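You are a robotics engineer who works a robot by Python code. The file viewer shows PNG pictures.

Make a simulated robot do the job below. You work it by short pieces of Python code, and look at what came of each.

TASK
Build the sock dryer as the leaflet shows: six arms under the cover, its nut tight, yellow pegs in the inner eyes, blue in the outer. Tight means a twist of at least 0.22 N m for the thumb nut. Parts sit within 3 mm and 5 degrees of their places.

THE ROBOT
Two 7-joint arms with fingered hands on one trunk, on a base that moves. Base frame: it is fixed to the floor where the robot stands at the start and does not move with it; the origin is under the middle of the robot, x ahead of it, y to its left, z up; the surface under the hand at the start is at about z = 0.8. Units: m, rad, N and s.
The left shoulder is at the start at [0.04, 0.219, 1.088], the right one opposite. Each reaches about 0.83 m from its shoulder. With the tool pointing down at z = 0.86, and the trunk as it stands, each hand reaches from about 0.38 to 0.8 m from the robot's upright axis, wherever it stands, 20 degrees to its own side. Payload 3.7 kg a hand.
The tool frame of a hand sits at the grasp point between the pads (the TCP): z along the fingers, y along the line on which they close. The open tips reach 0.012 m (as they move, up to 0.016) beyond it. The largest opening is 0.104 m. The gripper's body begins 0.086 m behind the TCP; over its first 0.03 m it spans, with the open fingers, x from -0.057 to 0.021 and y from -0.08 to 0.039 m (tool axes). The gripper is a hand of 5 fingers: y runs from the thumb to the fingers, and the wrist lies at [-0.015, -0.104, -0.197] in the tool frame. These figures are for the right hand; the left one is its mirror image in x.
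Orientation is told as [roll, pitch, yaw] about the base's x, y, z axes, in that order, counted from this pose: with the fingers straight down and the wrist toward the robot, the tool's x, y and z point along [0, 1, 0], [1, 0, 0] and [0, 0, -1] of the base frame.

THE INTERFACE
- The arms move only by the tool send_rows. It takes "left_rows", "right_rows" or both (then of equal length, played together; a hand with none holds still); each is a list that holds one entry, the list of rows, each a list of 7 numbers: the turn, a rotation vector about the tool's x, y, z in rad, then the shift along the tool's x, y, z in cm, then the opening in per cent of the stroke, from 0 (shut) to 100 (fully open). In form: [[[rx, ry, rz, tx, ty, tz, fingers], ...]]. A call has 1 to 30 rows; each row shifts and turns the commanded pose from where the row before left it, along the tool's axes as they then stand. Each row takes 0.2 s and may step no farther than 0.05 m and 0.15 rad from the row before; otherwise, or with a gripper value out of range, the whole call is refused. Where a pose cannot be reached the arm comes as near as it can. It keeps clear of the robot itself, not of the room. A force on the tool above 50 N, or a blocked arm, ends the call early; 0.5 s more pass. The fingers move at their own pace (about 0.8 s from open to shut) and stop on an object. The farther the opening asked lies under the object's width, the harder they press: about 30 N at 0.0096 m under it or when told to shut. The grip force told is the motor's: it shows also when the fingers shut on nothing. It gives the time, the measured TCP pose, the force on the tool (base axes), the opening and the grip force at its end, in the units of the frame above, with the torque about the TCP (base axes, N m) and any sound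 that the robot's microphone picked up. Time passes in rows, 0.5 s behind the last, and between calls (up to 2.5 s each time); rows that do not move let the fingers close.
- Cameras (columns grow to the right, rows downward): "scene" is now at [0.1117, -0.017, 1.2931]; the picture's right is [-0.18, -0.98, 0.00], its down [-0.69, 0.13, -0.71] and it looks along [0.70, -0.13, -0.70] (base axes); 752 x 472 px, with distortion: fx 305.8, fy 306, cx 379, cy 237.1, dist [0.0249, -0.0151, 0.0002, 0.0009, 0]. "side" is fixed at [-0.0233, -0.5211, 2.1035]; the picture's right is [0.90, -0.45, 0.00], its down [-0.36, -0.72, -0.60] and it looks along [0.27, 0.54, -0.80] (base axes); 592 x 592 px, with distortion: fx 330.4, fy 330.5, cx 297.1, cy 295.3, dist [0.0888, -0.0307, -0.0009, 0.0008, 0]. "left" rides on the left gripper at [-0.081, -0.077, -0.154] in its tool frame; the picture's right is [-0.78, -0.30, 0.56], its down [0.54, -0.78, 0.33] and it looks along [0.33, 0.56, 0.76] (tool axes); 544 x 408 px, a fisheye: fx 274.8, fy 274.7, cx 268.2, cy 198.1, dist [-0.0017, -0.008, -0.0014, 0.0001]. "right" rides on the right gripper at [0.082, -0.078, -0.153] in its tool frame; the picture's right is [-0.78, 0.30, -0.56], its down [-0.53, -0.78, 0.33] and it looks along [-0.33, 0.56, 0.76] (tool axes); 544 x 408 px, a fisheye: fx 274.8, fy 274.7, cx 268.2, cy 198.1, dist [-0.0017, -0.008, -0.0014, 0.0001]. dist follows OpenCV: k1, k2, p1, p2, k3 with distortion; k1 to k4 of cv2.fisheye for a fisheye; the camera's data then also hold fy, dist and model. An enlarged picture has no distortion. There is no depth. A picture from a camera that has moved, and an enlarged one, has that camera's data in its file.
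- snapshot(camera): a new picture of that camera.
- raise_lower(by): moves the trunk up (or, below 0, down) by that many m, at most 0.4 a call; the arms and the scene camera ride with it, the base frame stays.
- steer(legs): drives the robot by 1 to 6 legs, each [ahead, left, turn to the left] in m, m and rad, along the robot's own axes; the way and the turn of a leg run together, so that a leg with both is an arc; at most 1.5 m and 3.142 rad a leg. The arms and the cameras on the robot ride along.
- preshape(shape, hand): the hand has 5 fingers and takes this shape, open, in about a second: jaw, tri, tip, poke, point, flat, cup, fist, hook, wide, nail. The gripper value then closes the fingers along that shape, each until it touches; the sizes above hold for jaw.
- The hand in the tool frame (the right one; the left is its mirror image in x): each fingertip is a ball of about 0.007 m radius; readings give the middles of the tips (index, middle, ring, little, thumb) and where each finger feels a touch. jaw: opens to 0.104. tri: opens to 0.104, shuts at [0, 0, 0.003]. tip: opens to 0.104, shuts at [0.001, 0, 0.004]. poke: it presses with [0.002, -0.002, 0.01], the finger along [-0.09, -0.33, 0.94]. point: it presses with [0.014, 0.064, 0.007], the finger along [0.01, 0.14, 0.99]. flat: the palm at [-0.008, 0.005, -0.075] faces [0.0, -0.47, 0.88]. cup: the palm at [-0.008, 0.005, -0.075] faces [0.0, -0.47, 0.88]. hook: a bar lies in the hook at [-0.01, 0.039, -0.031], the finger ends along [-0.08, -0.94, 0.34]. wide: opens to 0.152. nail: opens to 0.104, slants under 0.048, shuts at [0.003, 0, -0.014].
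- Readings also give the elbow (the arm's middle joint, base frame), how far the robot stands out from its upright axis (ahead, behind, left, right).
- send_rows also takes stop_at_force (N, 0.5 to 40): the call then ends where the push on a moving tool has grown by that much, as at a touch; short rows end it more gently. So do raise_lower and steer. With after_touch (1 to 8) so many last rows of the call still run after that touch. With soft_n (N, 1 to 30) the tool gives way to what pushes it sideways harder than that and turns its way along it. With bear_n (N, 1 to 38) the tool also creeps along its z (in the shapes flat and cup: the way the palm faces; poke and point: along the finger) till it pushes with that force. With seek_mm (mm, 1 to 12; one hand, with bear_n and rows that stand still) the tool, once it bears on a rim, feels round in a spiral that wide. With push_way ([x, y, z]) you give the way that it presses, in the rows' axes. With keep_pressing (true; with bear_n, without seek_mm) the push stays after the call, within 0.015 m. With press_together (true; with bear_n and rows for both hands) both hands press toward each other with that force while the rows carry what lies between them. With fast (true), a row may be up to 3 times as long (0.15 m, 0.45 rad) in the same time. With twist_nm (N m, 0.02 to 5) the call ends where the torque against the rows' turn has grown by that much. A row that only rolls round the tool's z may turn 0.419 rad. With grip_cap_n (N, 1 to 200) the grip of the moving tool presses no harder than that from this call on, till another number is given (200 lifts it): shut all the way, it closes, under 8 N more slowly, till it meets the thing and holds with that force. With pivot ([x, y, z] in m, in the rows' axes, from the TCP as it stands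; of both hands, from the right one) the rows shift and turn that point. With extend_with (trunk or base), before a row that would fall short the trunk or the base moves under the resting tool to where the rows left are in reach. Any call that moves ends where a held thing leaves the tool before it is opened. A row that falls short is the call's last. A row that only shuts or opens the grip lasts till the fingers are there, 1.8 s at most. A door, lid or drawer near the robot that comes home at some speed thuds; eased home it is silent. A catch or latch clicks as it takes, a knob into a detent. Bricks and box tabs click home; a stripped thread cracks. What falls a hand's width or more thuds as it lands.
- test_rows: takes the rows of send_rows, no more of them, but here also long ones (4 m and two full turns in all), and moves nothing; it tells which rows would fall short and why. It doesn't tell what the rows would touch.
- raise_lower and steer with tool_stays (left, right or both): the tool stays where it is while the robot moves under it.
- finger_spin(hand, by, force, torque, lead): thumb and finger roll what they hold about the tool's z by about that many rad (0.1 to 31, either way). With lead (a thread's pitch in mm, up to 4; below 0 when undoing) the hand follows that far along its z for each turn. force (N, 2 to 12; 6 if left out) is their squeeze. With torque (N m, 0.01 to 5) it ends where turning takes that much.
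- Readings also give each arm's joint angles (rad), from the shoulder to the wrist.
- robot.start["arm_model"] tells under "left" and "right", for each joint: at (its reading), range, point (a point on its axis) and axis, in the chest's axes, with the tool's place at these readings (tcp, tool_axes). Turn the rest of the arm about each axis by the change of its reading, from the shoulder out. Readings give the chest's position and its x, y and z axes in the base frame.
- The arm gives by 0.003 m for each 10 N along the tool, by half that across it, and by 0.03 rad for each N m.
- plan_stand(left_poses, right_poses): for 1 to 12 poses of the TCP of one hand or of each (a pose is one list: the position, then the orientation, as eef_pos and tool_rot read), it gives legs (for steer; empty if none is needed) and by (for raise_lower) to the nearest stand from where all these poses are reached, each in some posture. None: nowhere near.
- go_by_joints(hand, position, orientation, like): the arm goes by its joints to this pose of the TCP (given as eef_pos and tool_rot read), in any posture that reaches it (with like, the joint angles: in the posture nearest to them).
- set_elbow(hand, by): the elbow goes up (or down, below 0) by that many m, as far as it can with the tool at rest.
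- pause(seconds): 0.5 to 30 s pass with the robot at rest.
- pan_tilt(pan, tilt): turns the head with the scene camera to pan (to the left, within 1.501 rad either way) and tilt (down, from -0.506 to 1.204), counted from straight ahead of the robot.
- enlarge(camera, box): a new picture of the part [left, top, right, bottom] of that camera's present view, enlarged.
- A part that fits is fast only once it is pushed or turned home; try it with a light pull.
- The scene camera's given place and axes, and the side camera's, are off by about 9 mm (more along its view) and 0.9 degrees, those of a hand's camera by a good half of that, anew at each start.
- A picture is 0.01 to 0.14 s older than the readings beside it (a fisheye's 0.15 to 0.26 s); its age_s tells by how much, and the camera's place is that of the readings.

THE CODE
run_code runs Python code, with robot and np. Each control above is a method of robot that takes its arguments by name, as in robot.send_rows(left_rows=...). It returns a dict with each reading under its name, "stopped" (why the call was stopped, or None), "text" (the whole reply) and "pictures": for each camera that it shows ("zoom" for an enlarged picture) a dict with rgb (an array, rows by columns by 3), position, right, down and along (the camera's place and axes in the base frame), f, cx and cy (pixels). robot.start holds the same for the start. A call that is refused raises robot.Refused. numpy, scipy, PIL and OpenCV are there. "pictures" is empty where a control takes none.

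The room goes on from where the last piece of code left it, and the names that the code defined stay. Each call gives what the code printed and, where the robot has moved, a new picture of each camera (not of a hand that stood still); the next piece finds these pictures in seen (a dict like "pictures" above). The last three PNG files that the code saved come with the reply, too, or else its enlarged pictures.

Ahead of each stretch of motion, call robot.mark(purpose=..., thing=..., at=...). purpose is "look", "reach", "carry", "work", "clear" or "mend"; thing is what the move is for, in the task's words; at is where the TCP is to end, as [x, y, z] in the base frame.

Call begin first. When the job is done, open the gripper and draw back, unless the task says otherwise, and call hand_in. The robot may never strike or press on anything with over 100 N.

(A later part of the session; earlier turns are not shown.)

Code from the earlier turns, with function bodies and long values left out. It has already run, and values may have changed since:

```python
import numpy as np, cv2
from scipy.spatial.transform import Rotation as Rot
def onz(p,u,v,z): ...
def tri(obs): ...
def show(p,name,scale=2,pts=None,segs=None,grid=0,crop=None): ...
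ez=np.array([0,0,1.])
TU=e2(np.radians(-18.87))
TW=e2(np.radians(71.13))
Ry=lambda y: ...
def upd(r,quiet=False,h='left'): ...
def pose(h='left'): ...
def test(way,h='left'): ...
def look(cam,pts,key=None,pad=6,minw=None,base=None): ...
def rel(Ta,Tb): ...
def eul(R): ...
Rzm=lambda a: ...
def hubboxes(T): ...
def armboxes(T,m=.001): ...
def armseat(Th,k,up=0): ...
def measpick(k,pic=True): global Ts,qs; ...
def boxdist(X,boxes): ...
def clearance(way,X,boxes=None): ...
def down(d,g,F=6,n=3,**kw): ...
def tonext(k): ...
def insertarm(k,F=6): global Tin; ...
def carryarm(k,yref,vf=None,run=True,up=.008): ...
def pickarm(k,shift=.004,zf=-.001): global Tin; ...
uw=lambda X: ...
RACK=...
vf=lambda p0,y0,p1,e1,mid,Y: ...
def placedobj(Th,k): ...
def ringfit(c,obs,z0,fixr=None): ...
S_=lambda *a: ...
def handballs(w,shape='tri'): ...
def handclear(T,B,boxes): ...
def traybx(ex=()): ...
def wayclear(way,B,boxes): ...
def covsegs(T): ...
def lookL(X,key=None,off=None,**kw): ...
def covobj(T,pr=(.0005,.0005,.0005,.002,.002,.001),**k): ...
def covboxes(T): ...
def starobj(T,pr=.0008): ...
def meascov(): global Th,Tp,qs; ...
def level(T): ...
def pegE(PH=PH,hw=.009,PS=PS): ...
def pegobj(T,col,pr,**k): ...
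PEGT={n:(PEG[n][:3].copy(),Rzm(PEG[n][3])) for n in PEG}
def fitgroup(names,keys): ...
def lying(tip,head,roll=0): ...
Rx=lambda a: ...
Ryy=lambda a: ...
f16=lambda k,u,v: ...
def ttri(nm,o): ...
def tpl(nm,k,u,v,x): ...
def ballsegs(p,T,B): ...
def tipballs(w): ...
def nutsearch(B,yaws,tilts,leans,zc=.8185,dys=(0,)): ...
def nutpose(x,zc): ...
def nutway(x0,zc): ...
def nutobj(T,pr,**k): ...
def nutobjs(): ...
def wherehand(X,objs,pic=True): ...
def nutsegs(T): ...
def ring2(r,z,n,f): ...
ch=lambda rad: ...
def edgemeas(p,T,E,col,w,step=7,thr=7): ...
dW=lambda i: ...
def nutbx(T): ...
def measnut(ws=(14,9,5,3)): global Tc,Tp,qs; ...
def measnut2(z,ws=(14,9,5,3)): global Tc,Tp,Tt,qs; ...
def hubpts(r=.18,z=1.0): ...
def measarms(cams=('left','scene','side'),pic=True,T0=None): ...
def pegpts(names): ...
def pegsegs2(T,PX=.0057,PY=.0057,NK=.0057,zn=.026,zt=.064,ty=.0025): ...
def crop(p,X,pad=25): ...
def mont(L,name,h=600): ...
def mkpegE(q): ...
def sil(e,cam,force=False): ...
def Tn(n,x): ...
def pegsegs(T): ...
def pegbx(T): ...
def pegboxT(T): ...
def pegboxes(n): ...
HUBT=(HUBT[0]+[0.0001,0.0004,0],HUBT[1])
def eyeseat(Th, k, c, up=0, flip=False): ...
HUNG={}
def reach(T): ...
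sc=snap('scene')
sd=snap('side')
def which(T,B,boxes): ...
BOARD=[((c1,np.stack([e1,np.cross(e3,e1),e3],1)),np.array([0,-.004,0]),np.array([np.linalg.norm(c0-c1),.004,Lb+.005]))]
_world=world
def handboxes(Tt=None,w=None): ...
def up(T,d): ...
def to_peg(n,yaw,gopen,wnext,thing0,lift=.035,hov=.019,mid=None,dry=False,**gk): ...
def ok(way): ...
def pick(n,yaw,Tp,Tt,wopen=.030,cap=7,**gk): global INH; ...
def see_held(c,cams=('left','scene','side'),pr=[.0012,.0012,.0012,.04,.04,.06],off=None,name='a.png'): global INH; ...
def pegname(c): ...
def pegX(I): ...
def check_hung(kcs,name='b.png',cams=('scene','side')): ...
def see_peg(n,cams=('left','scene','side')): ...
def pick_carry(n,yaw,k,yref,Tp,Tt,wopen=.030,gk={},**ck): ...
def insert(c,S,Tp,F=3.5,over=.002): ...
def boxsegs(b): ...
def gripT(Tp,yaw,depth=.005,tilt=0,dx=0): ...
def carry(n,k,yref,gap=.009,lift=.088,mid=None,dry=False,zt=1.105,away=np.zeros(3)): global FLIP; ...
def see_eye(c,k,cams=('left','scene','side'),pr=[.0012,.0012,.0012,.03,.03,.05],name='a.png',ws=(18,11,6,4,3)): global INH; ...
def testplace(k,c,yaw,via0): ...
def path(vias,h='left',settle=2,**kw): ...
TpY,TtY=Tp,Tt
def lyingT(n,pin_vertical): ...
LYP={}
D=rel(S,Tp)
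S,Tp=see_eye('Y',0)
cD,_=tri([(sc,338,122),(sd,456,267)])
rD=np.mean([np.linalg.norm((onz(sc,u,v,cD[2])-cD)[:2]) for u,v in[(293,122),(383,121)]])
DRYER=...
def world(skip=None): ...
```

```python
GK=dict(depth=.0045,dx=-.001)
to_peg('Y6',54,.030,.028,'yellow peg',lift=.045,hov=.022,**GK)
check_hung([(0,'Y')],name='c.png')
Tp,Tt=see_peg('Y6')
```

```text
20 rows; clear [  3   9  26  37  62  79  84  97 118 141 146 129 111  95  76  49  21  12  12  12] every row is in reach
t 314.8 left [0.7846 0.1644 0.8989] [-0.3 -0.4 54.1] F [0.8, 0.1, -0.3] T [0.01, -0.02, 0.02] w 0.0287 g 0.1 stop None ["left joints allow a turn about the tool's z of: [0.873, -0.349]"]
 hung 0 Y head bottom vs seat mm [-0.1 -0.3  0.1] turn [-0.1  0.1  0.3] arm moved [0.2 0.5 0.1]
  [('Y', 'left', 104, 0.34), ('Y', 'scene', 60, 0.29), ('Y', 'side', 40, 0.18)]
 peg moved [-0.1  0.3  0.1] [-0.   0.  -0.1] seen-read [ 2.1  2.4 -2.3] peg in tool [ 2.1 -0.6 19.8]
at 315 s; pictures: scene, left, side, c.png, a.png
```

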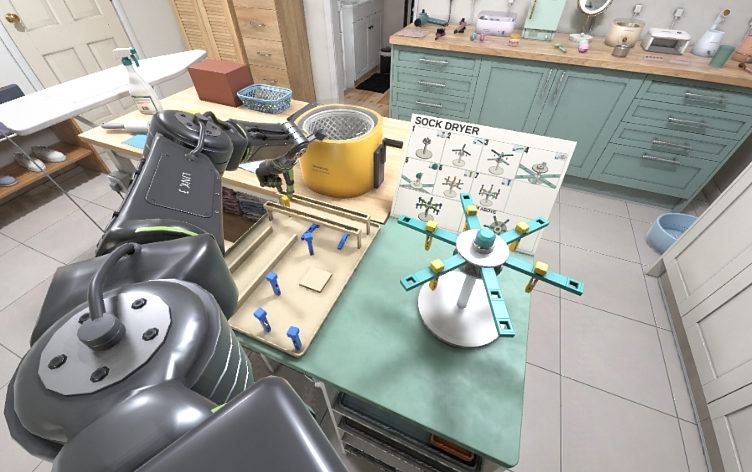

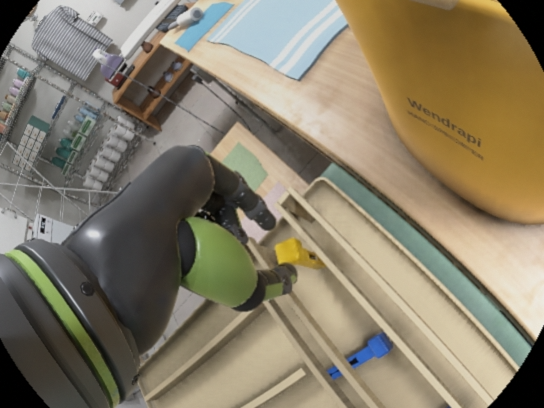

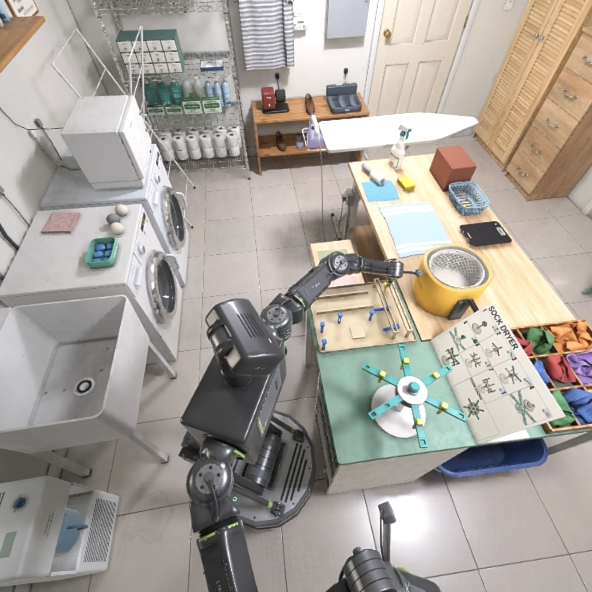

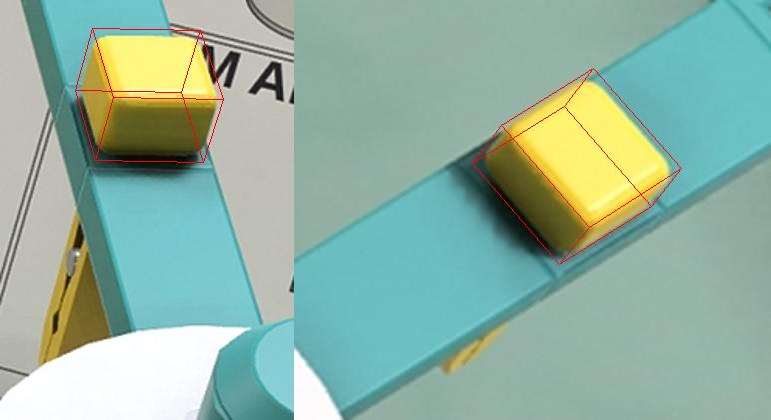

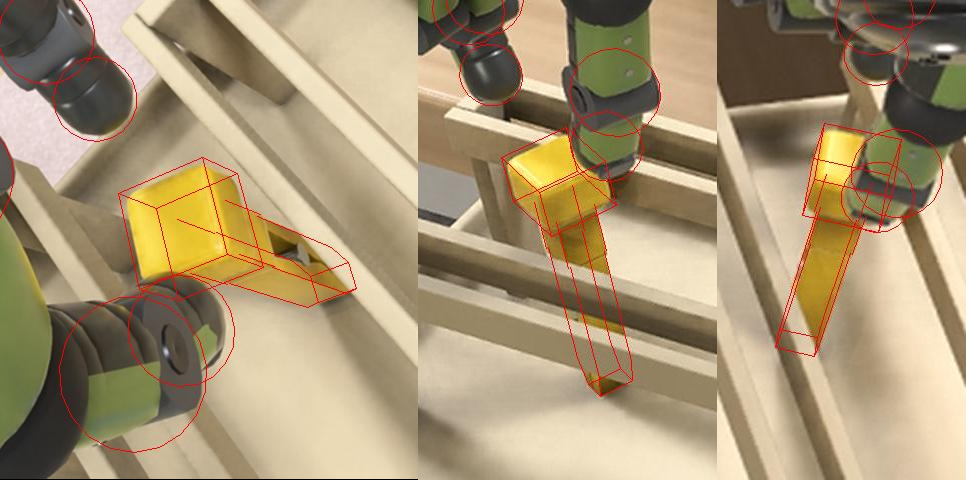

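```python
def pick_carry(n,yaw,k,yref,Tp,Tt,wopen=.030,gk={},**ck):
    off=Tt[0]-pose()[0]
    r=pick(n,yaw,Tp,Tt,wopen,**gk); assert .011<r['left_grip_width']<.021
    T1,_=see_held(n[0],off=off,name='b.png',pr=[.0012,.0012,.0012,.04,.04,.1]); assert T1[1][2,2]>.99
    carry(n,k,yref,**ck)
    return see_eye(n[0],k)
S,Tp=pick_carry('Y6',54,3,10,Tp,Tt,.028,GK,away=-TU*.003,lift=.092)
```

```text
t 317.2 left [0.7826 0.1677 0.8779] [-0.2  0.4 53.7] F [0.3, -0.1, -0.4] T [0.02, -0.02, 0.0] w 0.0184 g 7.3 stop None ["left joints allow a turn about the tool's z of: [0.698, -0.349]"]
['left_fingertips: [[-0.0008, 0.013, 0.003], [0.0102, -0.0038, -0.0512], [0.0251, -0.0067, -0.0588], [0.0362, -0.0083, -0.0653], [0.0005, -0.0157, 0.0029]]', 'left_touch: [[0.0006, 0.0085, 0.0026], -, -, -, [-0.0005, -0.0113, 0.0024]]']
  [('Y', 'left', 103, 0.19), ('Y', 'scene', 36, 0.37), ('Y', 'side', 25, 0.4)]
 in hand [-0.8 -1.8 -1.5] change [ 0.2 -1.8 -0.8] [-1.4 -0.   2.7] axis [-0.015 -0.013  1.   ] seen-read [ 3.4  2.7 -3.2]
22 rows to [0.1 1.4 8. ] hand [  8  21  53  86 107 123 137 150 153 129 111 102  96  92  83  75  65  61  63  68  69  69] peg [  5  10  12  28  47  63  79  93 112 124  90  61  41  41  44  19  16  29  15   9   9   9] every row is in reach
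t 322.6 left [ 0.4004 -0.3256  1.0837] [0.3 1.4 8.3] F [-0.5, 0.7, 0.0] T [-0.01, -0.01, -0.01] w 0.0181 g 7.6 stop None ["left joints allow a turn about the tool's z of: [4.887, -1.396]"]
['left_fingertips: [[-0.0008, 0.013, 0.003], [0.0082, -0.0019, -0.059], [0.0246, -0.0051, -0.0654], [0.0371, -0.005, -0.0715], [0.0008, -0.0168, 0.0022]]', 'left_touch: [[-0.0002, 0.0088, 0.0027], -, -, -, [-0.0004, -0.0111, 0.0022]]']
  [('Y', 'left', 104, 0.2), ('T', 'left', 353, 0.29), ('Y', 'scene', 122, 0.12), ('T', 'scene', 242, 0.79), ('Y', 'side', 17, 0.46), ('T', 'side', 151, 0.22)]
 tip vs eye mm [-2.8 -1.2  6. ] turn [ 0.1 -1.  -1.3] | arm moved [0.3 1.1 0.1] | in hand [-0.6 -1.4 -0.9] [ 0.  -0.7 -1.7] seen-read [-0.2 -0.1 -1.7]
at 323 s; pictures: scene, left, side, b.png, a.png
```

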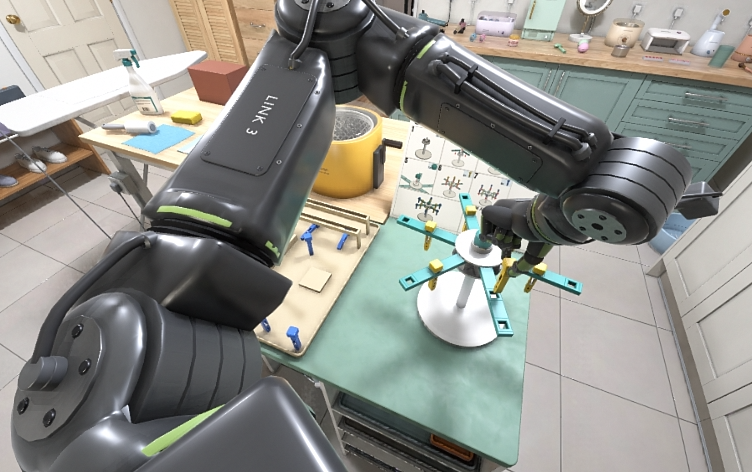

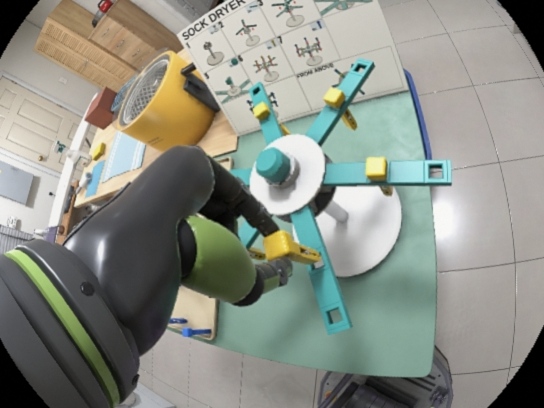

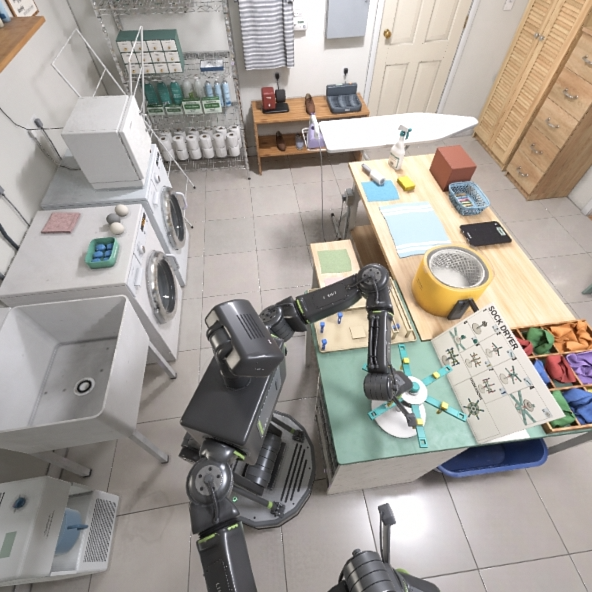

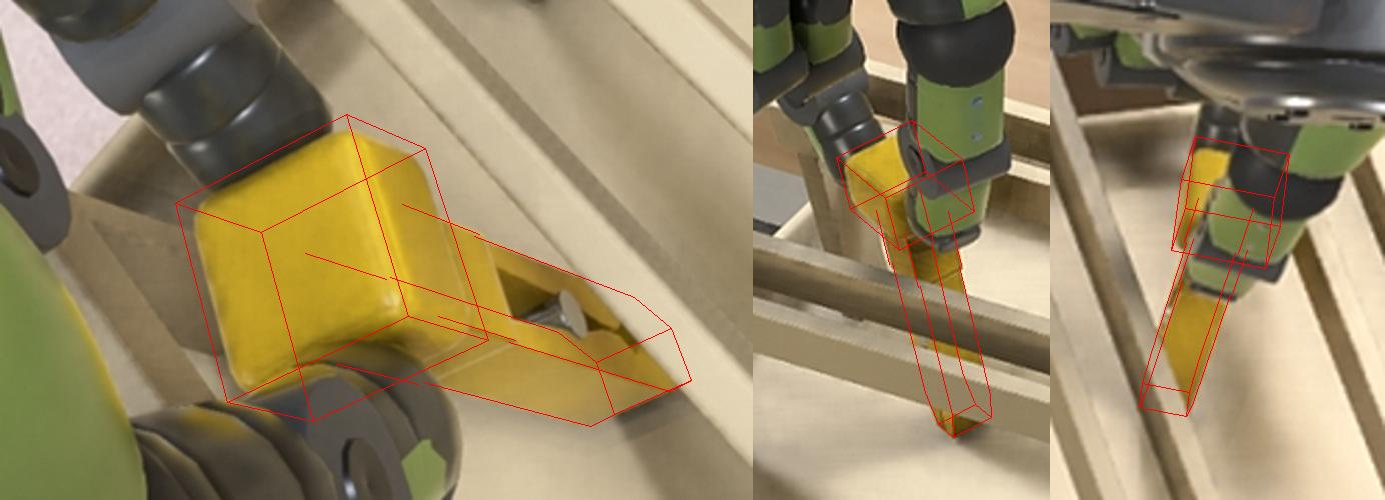

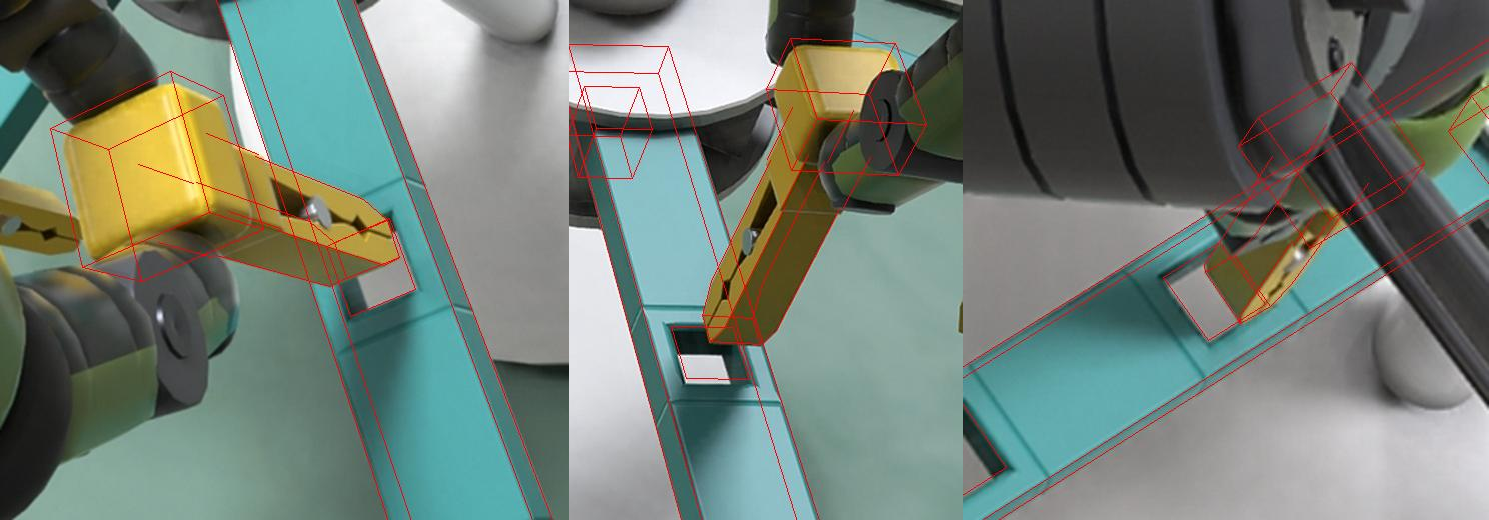

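```python
r=insert('Y',S,Tp,F=4.5,over=.003)
S,Tp=see_eye('Y',3)
```

```text
t 326.4 left [ 0.3989 -0.3207  1.0175] [-0.4  1.5  9.3] F [-0.5, 0.3, 0.2] T [0.03, -0.04, -0.02] w 0.0165 g 7.2 stop stopped in row 14 (left hand): the force on the tool changed by as much as was asked; the commanded pose now lies on the row's line, as far along as the tool got ["left joints allow a turn about the tool's z of: [1.745, -1.222]", "stopped in row 14 (left hand): the force on the tool changed by as much as was asked; the commanded pose now lies on the row's line, as far along as the tool got"]
 above seat by mm 0.1
['left_fingertips: [[0.0004, 0.0134, 0.0036], [0.0082, -0.0019, -0.059], [0.0246, -0.0051, -0.0654], [0.0371, -0.005, -0.0715], [0.0007, -0.0154, 0.0028]]', 'left_touch: [[0.0003, 0.0093, 0.0044], -, -, -, [-0.0011, -0.0095, 0.0031]]']
  [('Y', 'left', 86, 0.31), ('T', 'left', 279, 0.67), ('Y', 'scene', 76, 0.18), ('T', 'scene', 227, 0.36), ('T', 'side', 117, 0.23)]
 tip vs eye mm [ -0.5   2.5 -60. ] turn [1.3 0.1 1.5] | arm moved [0.9 1.3 0.1] | in hand [-1.3 -1.6 -1.5] [1.1 0.2 2.2] seen-read [-0.4 -0.7 -2.1]
at 326 s; pictures: scene, left, side, a.png
```

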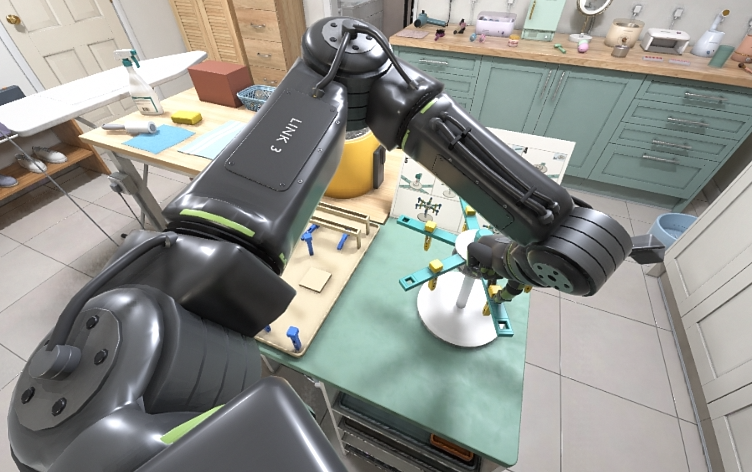

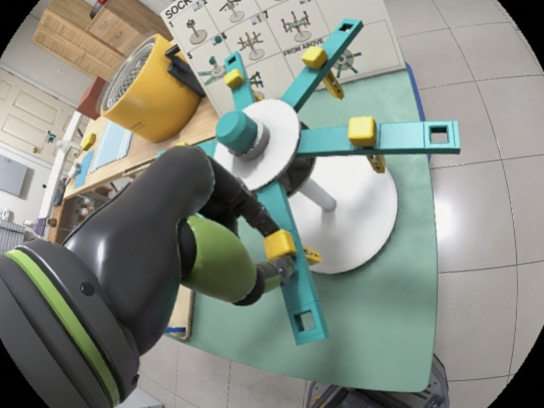

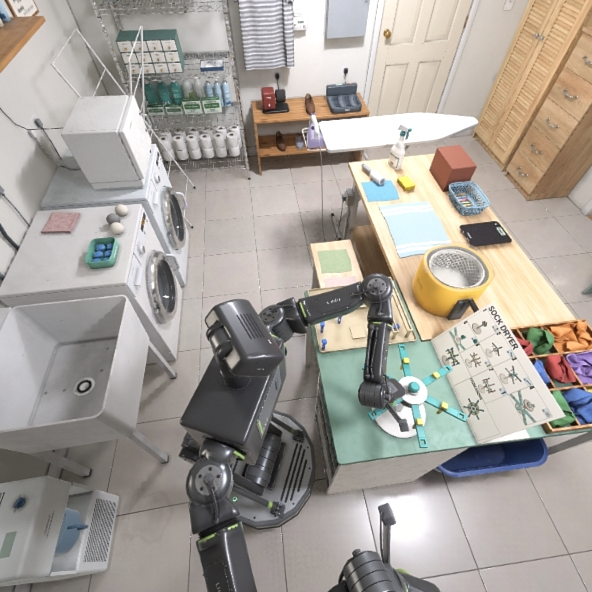

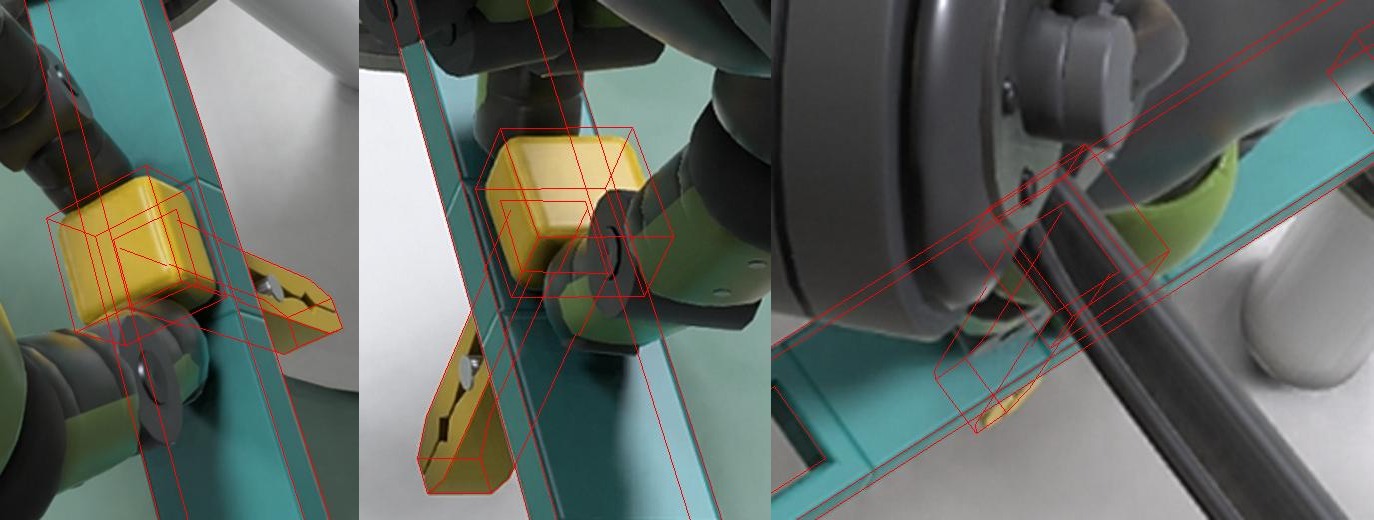

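```python
HUNG[(3,'Y')]='Y6'
def Rt(psi,tau): return Ry(psi)@Rot.from_rotvec([0,np.radians(tau),0]).as_matrix()
def Tat(c,psi,tau): R=Rt(psi,tau); return (np.array(c)-R@np.array([0,0,.0038]),R)
def fromuw(u,w,z): return TU*u+TW*w+ez*z
print(uw(fromuw(.6,.3,.8)))
def seq(keys,n=3):
    way=[]
    for a,b in zip(keys[:-1],keys[1:]):
        for s in np.linspace(0,1,n+1)[1:]: way.append(Tat(np.array(a[0])*(1-s)+np.array(b[0])*s,a[1]*(1-s)+b[1]*s,a[2]*(1-s)+b[2]*s))
    return way
full=dict(HUNG); 
Wall=world()+sum([pegboxT(eyeseat(HUBT,k,'B')) for k in range(6)],[])
for beta in(25,):
  for k,psi in[(1,-27),(0,3),(2,-57),(4,63),(2,33),(3,93),(3,3),(5,33),(1,63),(0,-87),(5,-57),(4,-27)]:
    c=eyeseat(HUBT,k,'B')[0]-ez*.007; g=fromuw(.60,.24,.812)
    way=[up(pose(),.06)]+seq([(np.array([.55,-.1,1.1]),30,0),(g+ez*.1,71,0),(g,71,beta),(g+ez*.15,60,0),(np.array([.55,-.06,1.1]),(60+psi)/2,(beta-90)*.7),(c+ez*.085,psi,beta-90),(c,psi,beta-90)],2)
    W2=world()+sum([pegboxT(eyeseat(HUBT,j,'B')) for j in range(6) if j!=k],[])
    B=tipballs(.03); B2=np.delete(B,list(range(0,8))+list(range(72,80)),0)
    try: t=test(way)[:130]
    except Exception as e: t=str(e)[:100]
    print(beta,k,psi,which(way[-1],B2,W2),t)
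```

```text
[0.6 0.3 0.8]
25 1 -27 (17, 'ball', 18, 'box', [0.54, -0.23, 1.0]) left hand would fall short: row 13 (row 13: joint 3, 5 at its end (1 is at the shoulder); short by 0.02 m and 0.0 rad; another pos
25 0 3 (4, 'ball', 105, 'box', [0.57, -0.18, 1.01]) every row is in reach
25 2 -57 (10, 'ball', 0, 'box', [0.44, -0.23, 1.01]) every row is in reach
25 4 63 (10, 'ball', 0, 'box', [0.45, -0.41, 1.01]) left hand would fall short: row 9, 10, 11, 12, 13 (row 9: joint 4 at its end (1 is at the shoulder); short by 0.008 m and 0.035 ra
25 2 33 (17, 'ball', 18, 'box', [0.45, -0.24, 1.0]) left hand would fall short: row 9, 10, 11, 12, 13 (row 9: joint 4 at its end (1 is at the shoulder); short by 0.019 m and 0.087 ra
25 3 93 (17, 'ball', 18, 'box', [0.4, -0.32, 1.0]) left hand would fall short: row 9, 10, 11, 12, 13 (row 9: joint 6, 7 at its end (1 is at the shoulder); short by 0.033 m and 0.14 
25 3 3 (10, 'ball', 0, 'box', [0.4, -0.32, 1.01]) left hand would fall short: row 10, 11, 12, 13 (row 10: joint 4 at its end (1 is at the shoulder); short by 0.171 m and 0.297 rad;
25 5 33 (-9, 'ball', 33, 'box', [0.56, -0.4, 1.01]) left hand would fall short: row 9, 10 (row 9: joint 4 at its end (1 is at the shoulder); short by 0.019 m and 0.087 rad; another p
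25 1 63 (4, 'ball', 105, 'box', [0.41, -0.19, 1.01]) left hand would fall short: row 9, 10, 11, 12, 13 (row 9: joint 4 at its end (1 is at the shoulder); short by 0.008 m and 0.035 ra
25 0 -87 (17, 'ball', 18, 'box', [0.6, -0.31, 1.0]) left hand would fall short: row 11, 12, 13 (row 11: joint 5 at its end (1 is at the shoulder); short by 0.071 m and 0.332 rad; no 
25 5 -57 (4, 'ball', 105, 'box', [0.66, -0.31, 1.01]) every row is in reach
25 4 -27 (-9, 'ball', 33, 'box', [0.45, -0.41, 1.01]) every row is in reach
at 326 s; pictures: scene, side
```

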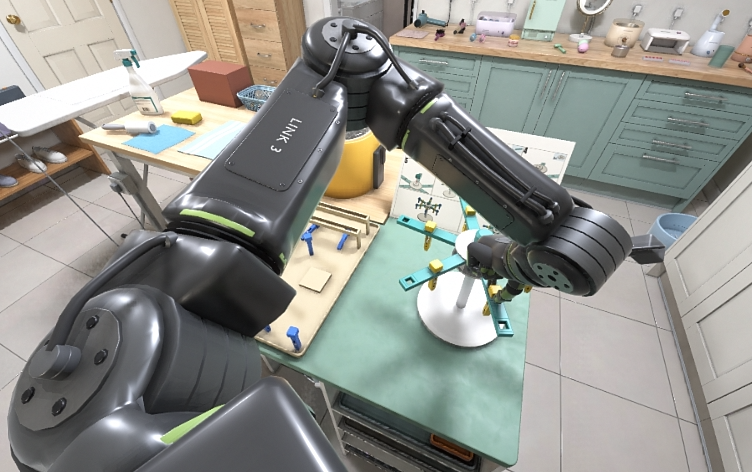

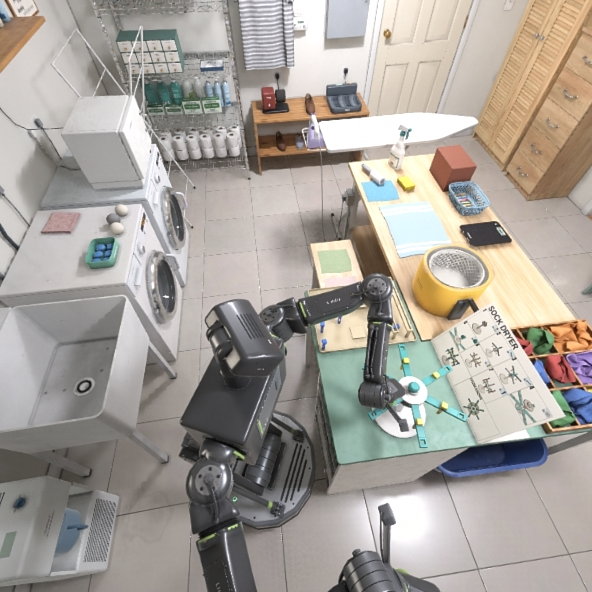

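```python
X=np.array([fromuw(u,w,.81) for u in(.44,.72) for w in(.15,.36)])
ps=[look(c,X,pad=3) for c in('scene','side')]
def uwbox(u0,u1,w0,w1,z0,z1): return ((np.zeros(3),np.stack([TU,TW,ez],1)),np.array([u0,w0,z0]),np.array([u1,w1,z1]))
print([uw(onz(sc,u,v,.8095)) for u,v in[(298.5,283),(310,266.5),(331.5,273),(320,290)]])
RAILS=[uwbox(.35,.612,.332,.340,.80,.8245),uwbox(.35,.612,.416,.424,.80,.8245)]; PAD=[uwbox(.475,.525,.185,.235,.80,.8095)]
mont([(crop(p,X),dict(segs=sum([boxsegs(b) for b in RAILS+PAD+RACK],[]))) for p in ps],'a.png',700)
p=LYP['B5'][0]; show(p,'b.png',1.6,segs=sum([boxsegs(b) for b in RAILS+PAD+RACK],[]))
```

```text
[array([0.478 , 0.2422, 0.8095]), array([0.5339, 0.2442, 0.8095]), array([0.5368, 0.1831, 0.8095]), array([0.4805, 0.1833, 0.8095])]
at 326 s; pictures: a.png, b.png
```

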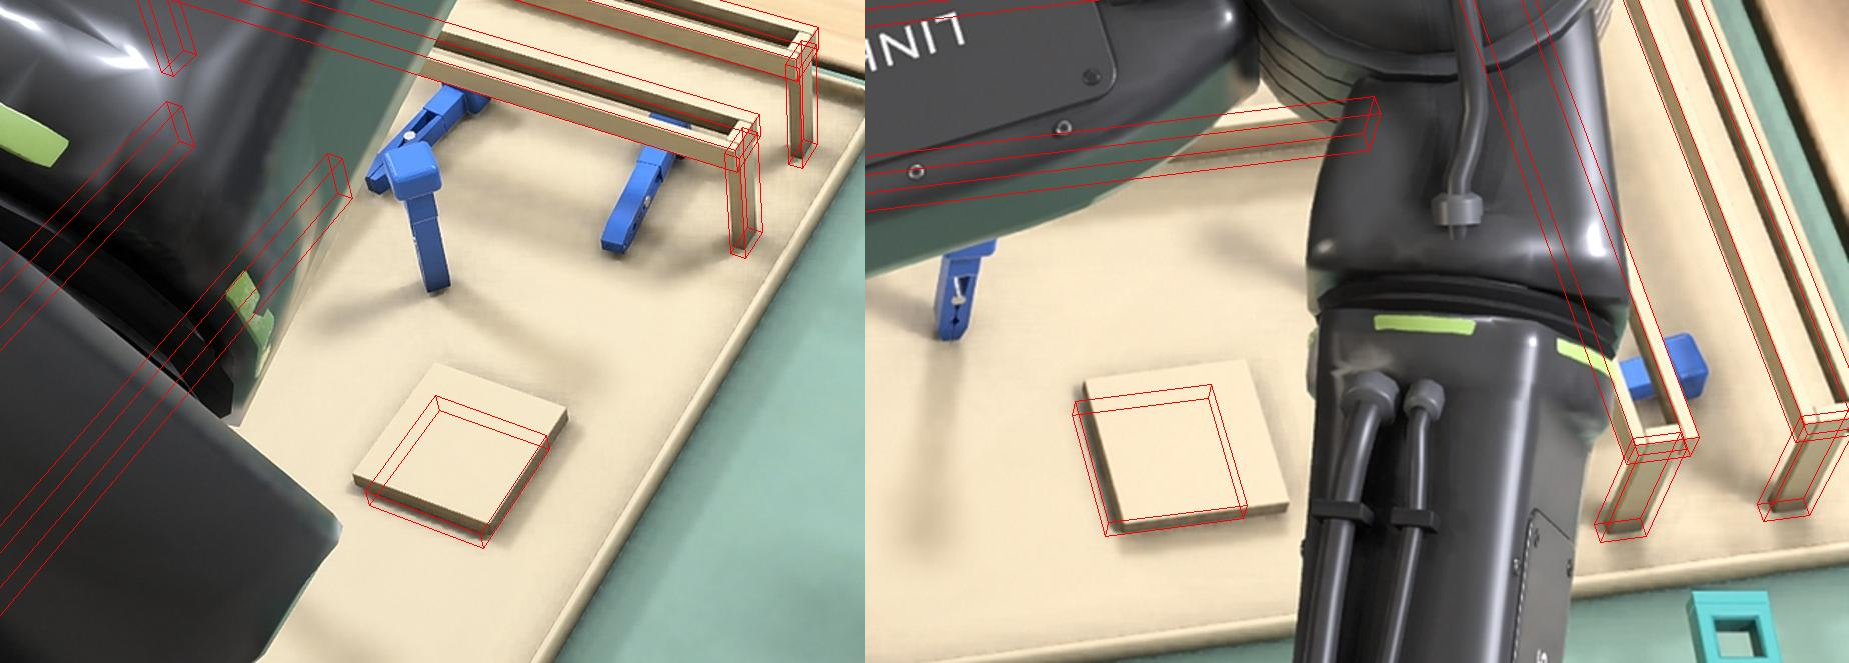

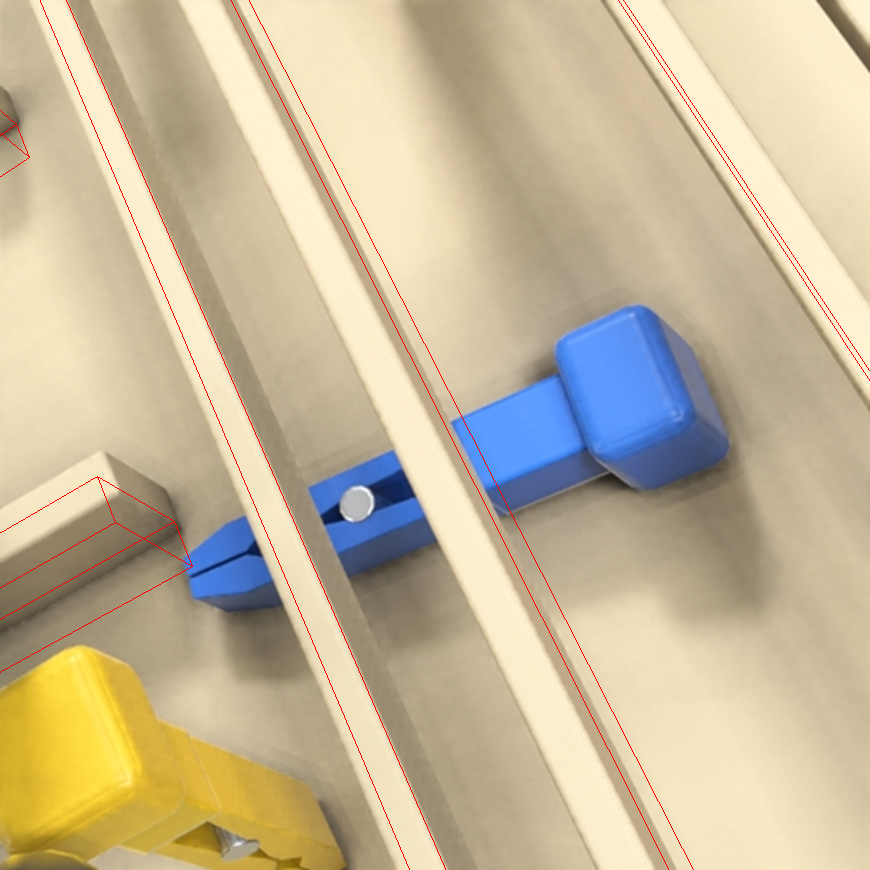

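```python
RAILS=[uwbox(.35,.616,.337,.346,.80,.8245),uwbox(.35,.616,.419,.428,.80,.8245)]; PAD=[uwbox(.478,.537,.183,.244,.80,.8095)]
FLOOR=[uwbox(.30,.80,.10,.50,.79,.8025)]
TRAYB=RACK+RAILS+PAD
W3=[b for b in hubboxes(HUBT)]+sum([armboxes(armseat(HUBT,j),0) for j in range(6)],[])+sum([pegboxT(eyeseat(HUBT,k,c)) for k in range(6) for c in 'YB'],[])+TRAYB+BOARD+DRYER
B=tipballs(.032)
def short(t): return 'ok' if 'every row' in t else t[28:120]
for psi,g in[(71,fromuw(.575,.285,.812)),(45,fromuw(.585,.27,.812)),(20,fromuw(.595,.24,.812)),(0,fromuw(.595,.235,.812))]:
  for beta in(30,40,50):
    g0=fromuw(.63,.21,.81)
    way=[up(pose(),.06)]+seq([(np.array([.55,-.1,1.1]),30,0),(g0+ez*.1,77,0),(g0,77,-12),(g,psi,0),(g,psi,beta)],2)
    print(psi,beta,which(way[-1],B,W3),short(test(way)))
for beta in(30,40,50):
  for k,psi in[(1,-27),(2,-57),(0,3)]:
    c=eyeseat(HUBT,k,'B')[0]-ez*.007; g=fromuw(.595,.24,.812)
    way=[up(pose(),.06)]+seq([(np.array([.55,-.1,1.1]),30,0),(g+ez*.1,20,0),(g,20,20),(g+ez*.15,20,0),(np.array([.55,-.06,1.1]),(20+psi)/2,(beta-90)*.7),(c+ez*.085,psi,beta-90),(c,psi,beta-90)],2)
    W2=world()+sum([pegboxT(eyeseat(HUBT,j,'B')) for j in range(6) if j!=k],[])
    print(beta,k,psi,which(way[-1],B2,W2),short(test(way)))
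```

```text
71 30 (11, 'ball', 17, 'box', [0.72, 0.08, 0.86]) ok
71 40 (-5, 'ball', 126, 'box', [0.78, 0.06, 0.86]) ok
71 50 (-11, 'ball', 102, 'box', [0.72, 0.08, 0.86]) row 9 (row 9: the arm is stretched; short by 0.003 m and 0.175 rad; the last pose is in reac
45 30 (0, 'ball', 16, 'box', [0.72, 0.08, 0.86]) ok
45 40 (-9, 'ball', 16, 'box', [0.72, 0.08, 0.86]) ok
45 50 (-11, 'ball', 102, 'box', [0.72, 0.08, 0.86]) ok
20 30 (-6, 'ball', 15, 'box', [0.72, 0.08, 0.86]) ok
20 40 (-9, 'ball', 16, 'box', [0.72, 0.08, 0.86]) ok
20 50 (-11, 'ball', 102, 'box', [0.72, 0.08, 0.86]) ok
0 30 (0, 'ball', 14, 'box', [0.72, 0.08, 0.86]) ok
0 40 (-1, 'ball', 15, 'box', [0.72, 0.08, 0.86]) ok
0 50 (-4, 'ball', 17, 'box', [0.72, 0.08, 0.86]) ok
30 1 -27 (18, 'ball', 18, 'box', [0.54, -0.23, 1.0]) ok
30 2 -57 (10, 'ball', 0, 'box', [0.44, -0.23, 1.01]) ok
30 0 3 (7, 'ball', 64, 'box', [0.6, -0.31, 1.01]) ok
40 1 -27 (21, 'ball', 18, 'box', [0.54, -0.23, 1.0]) ok
40 2 -57 (11, 'ball', 0, 'box', [0.44, -0.23, 1.01]) ok
40 0 3 (7, 'ball', 64, 'box', [0.6, -0.31, 1.01]) ok
50 1 -27 (23, 'ball', 18, 'box', [0.54, -0.23, 1.0]) ok
50 2 -57 (11, 'ball', 0, 'box', [0.44, -0.23, 1.01]) ok
50 0 3 (7, 'ball', 64, 'box', [0.6, -0.31, 1.01]) ok
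at 326 s; pictures: scene, side
```

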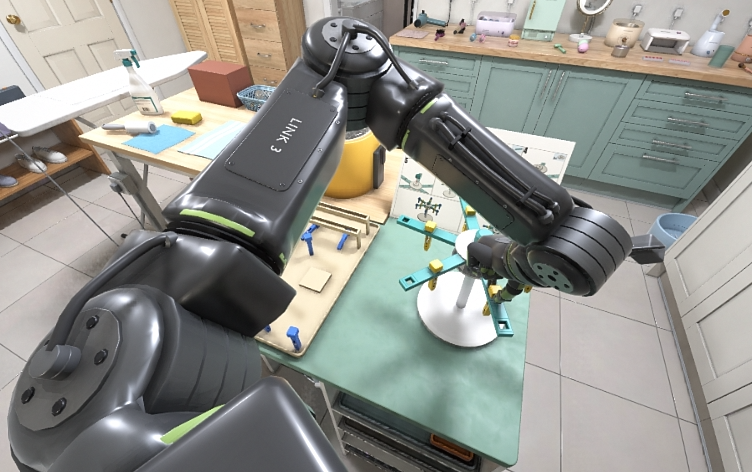

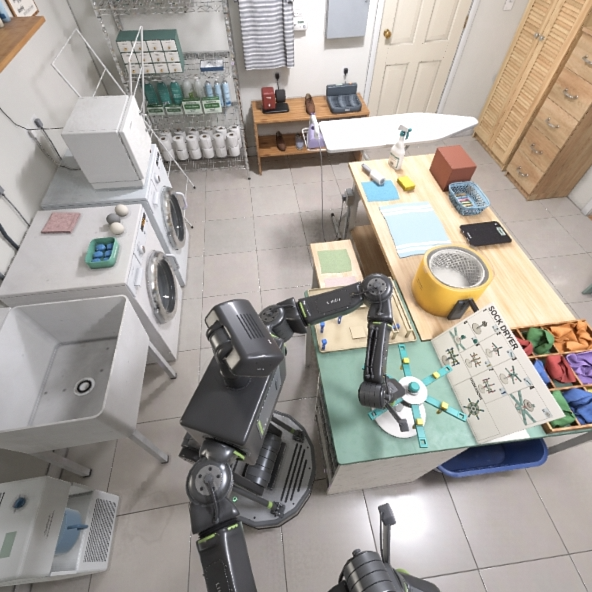

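```python
def world(skip=None): return _world(skip)+BOARD+DRYER+RAILS+PAD
print(eul(PEGT['B3'][1]),which(gripT(PEGT['B3'],-101.2),tipballs(.030),world('B3')))
for m in(None,[.44,-.10,1.07],[.47,-.08,1.06]): to_peg('B3',-101.2,.030,.030,'yellow peg',lift=.045,hov=.022,dry=True,mid=m)
```

```text
[  0.    0.  -11.3] (35, 'ball', 77, 'box', [0.41, 0.11, 0.87])
21 rows; clear [  5  12  30  42  45  42  42  49  55  57  64  72  80  92 104  80  50  21  13  13  13] left hand would fall short: row 7, 8, 9, 10, 11, 12, 13, 14, 15, 16, 17, 18 (row 7: joint 4 at its end (1 is at the shoulder); short by 0.024 m and 0.14 rad; another posture of the arm reaches the last pose; with extend_with the robot looks for a place from which the rows are in reach)
21 rows; clear [  5  12  29  41  38  36  36  39  48  58  65  72  77  86 103  80  50  21  13  13  13] left hand would fall short: row 8, 9 (row 8: joint 4 at its end (1 is at the shoulder); short by 0.013 m and 0.07 rad; another posture of the arm reaches the last pose; with extend_with the robot looks for a place from which the rows are in reach)
21 rows; clear [  5  11  28  41  32  32  32  38  51  68  81  92  95  99 101  79  50  21  13  13  13] every row is in reach
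at 326 s; pictures: scene, side
```

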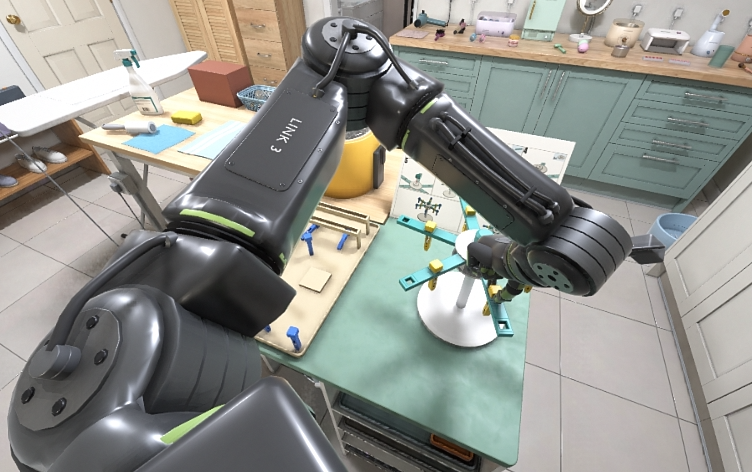

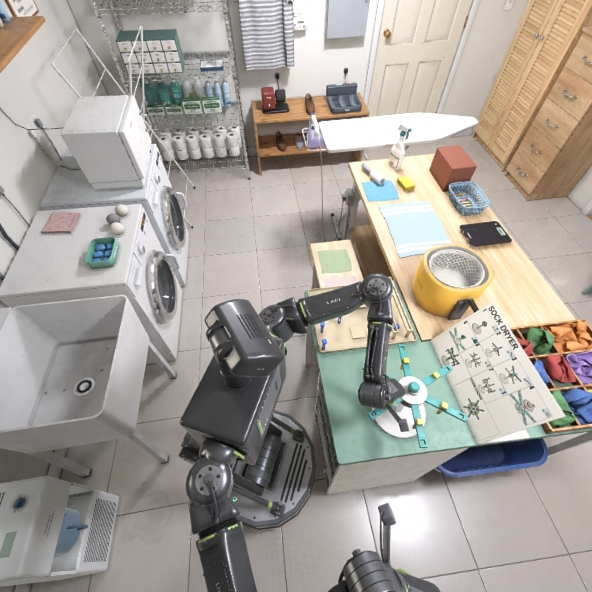

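```python
to_peg('B3',-101.2,.030,.030,'yellow peg',lift=.045,hov=.022,mid=np.array([.475,-.08,1.065]))
check_hung([(3,'Y')],name='c.png')
Tp,Tt=see_peg('B3')
```

```text
21 rows; clear [  5  11  29  41  34  34  34  41  54  71  87  97  98 100 103  79  50  21  13  13  13] every row is in reach
t 332.4 left [0.3728 0.0328 0.896 ] [   0.1   -0.1 -101.2] F [0.6, 0.3, 0.5] T [0.03, -0.01, -0.02] w 0.0328 g 0.1 stop None ["left joints allow a turn about the tool's z of: [3.142, -1.047]"]
 hung 3 Y head bottom vs seat mm [ 0.6 -0.9 -0.2] turn [-0.2 -0.   1.1] arm moved [0.9 0.6 0.1]
  [('B', 'left', 97, 0.13), ('B', 'scene', 109, 0.12), ('B', 'side', 33, 0.17)]
 peg moved [ 0.2 -0.1 -0. ] [-0.  -0.  -0.1] seen-read [-0.6  2.6 -2.3] peg in tool [ 2.4 -0.9 17.4]
at 332 s; pictures: scene, left, side, c.png, a.png
```

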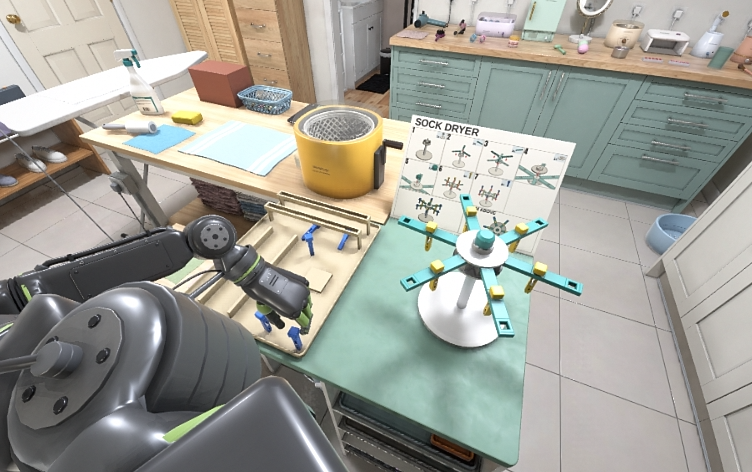

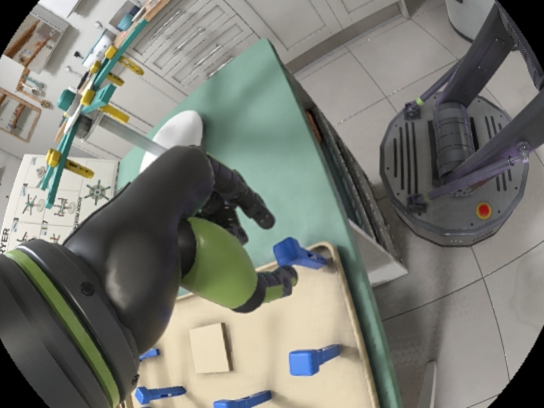

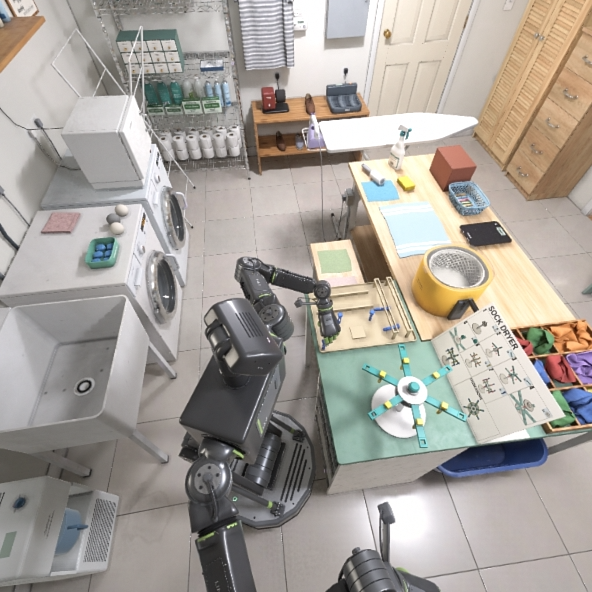

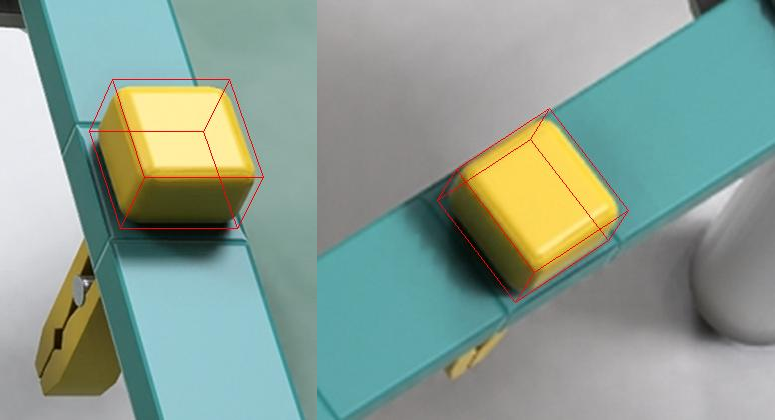

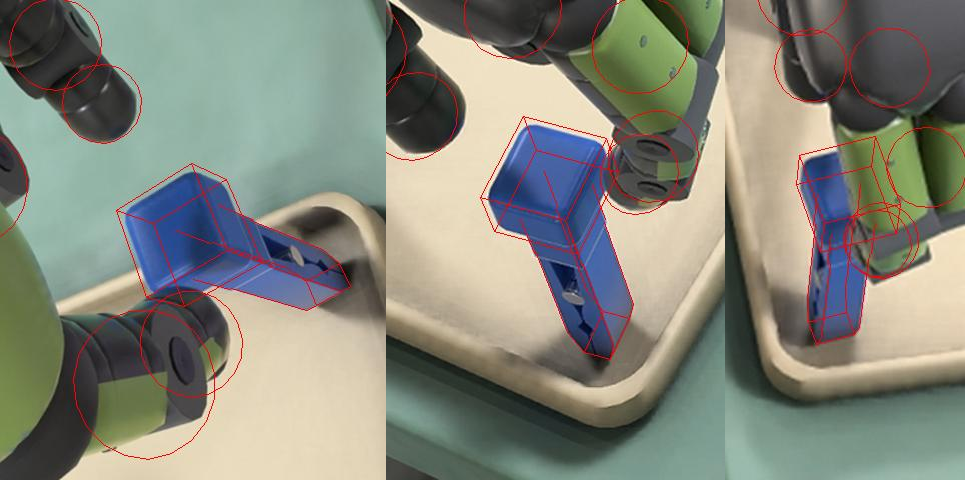

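```python
HUBT=(HUBT[0]+[0.0003,0.0006,0],HUBT[1])
off=Tt[0]-pose()[0]
r=pick('B3',-101.3,Tp,Tt); assert .011<r['left_grip_width']<.021
T1,_=see_held('B',off=off,name='b.png',pr=[.0012,.0012,.0012,.04,.04,.1]); assert T1[1][2,2]>.99
for m in([.40,-.09,1.105],[.42,-.09,1.10],[.44,-.09,1.10]):
    try: carry('B3',4,-117,mid=m); break
    except Exception as e: print('no',m,str(e)[:80])
S,Tp=see_eye('B',4)
```

```text
t 334.9 left [0.374  0.0322 0.8767] [   0.1   -0.1 -101.2] F [0.7, 0.7, -0.1] T [0.01, 0.04, 0.02] w 0.0173 g 7.0 stop None ["left joints allow a turn about the tool's z of: [3.142, -1.222]"]
['left_fingertips: [[-0.0003, 0.0141, 0.0049], [0.0093, -0.0022, -0.0517], [0.0251, -0.007, -0.0604], [0.0354, -0.009, -0.0655], [0.0, -0.0161, 0.0034]]', 'left_touch: [[0.0005, 0.009, 0.0048], -, -, -, [0.0004, -0.01, 0.0033]]']
  [('B', 'left', 99, 0.15), ('B', 'scene', 65, 0.09), ('B', 'side', 22, 0.24)]
 in hand [-0.3 -0.5 -1.8] change [-0.3 -0.5 -0.6] [ 1.   0.  -0.3] axis [-0.005 -0.013  1.   ] seen-read [ 0.2  2.8 -2.9]
20 rows to [   0.    -1.  -116.7] hand [ 46  53  71 103 125 113 106 103  92  87  79  76  72  69  69  73  63  60  60  60] peg [ 67  67  72  82 112 119  94  69  38  30  25  22  19  17  27  19  15   9   9   9] every row is in reach
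t 339.8 left [ 0.4292 -0.4584  1.0844] [  -0.1   -1.  -116.7] F [0.8, -0.2, -0.5] T [0.01, 0.03, 0.01] w 0.0173 g 6.7 stop None ["left joints allow a turn about the tool's z of: [1.222, -3.316]"]
['left_fingertips: [[-0.0003, 0.0141, 0.0049], [0.0088, -0.0022, -0.0588], [0.0253, -0.0038, -0.0656], [0.0368, -0.0057, -0.0688], [0.0002, -0.0154, 0.0031]]', 'left_touch: [[0.0, 0.0091, 0.0043], -, -, -, [0.0011, -0.0102, 0.0029]]']
  [('B', 'left', 117, 0.13), ('T', 'left', 229, 0.27), ('B', 'scene', 167, 0.12), ('T', 'scene', 275, 0.27), ('B', 'side', 47, 0.29), ('T', 'side', 213, 0.26)]
 tip vs eye mm [-0.6  0.9  7.8] turn [0.1 0.1 0.5] | arm moved [0.  0.  0.2] | in hand [ 0.1 -0.4 -1.9] [0.2 0.2 0.5] seen-read [-1.   0.3 -1.4]
at 340 s; pictures: scene, left, side, b.png, a.png
```

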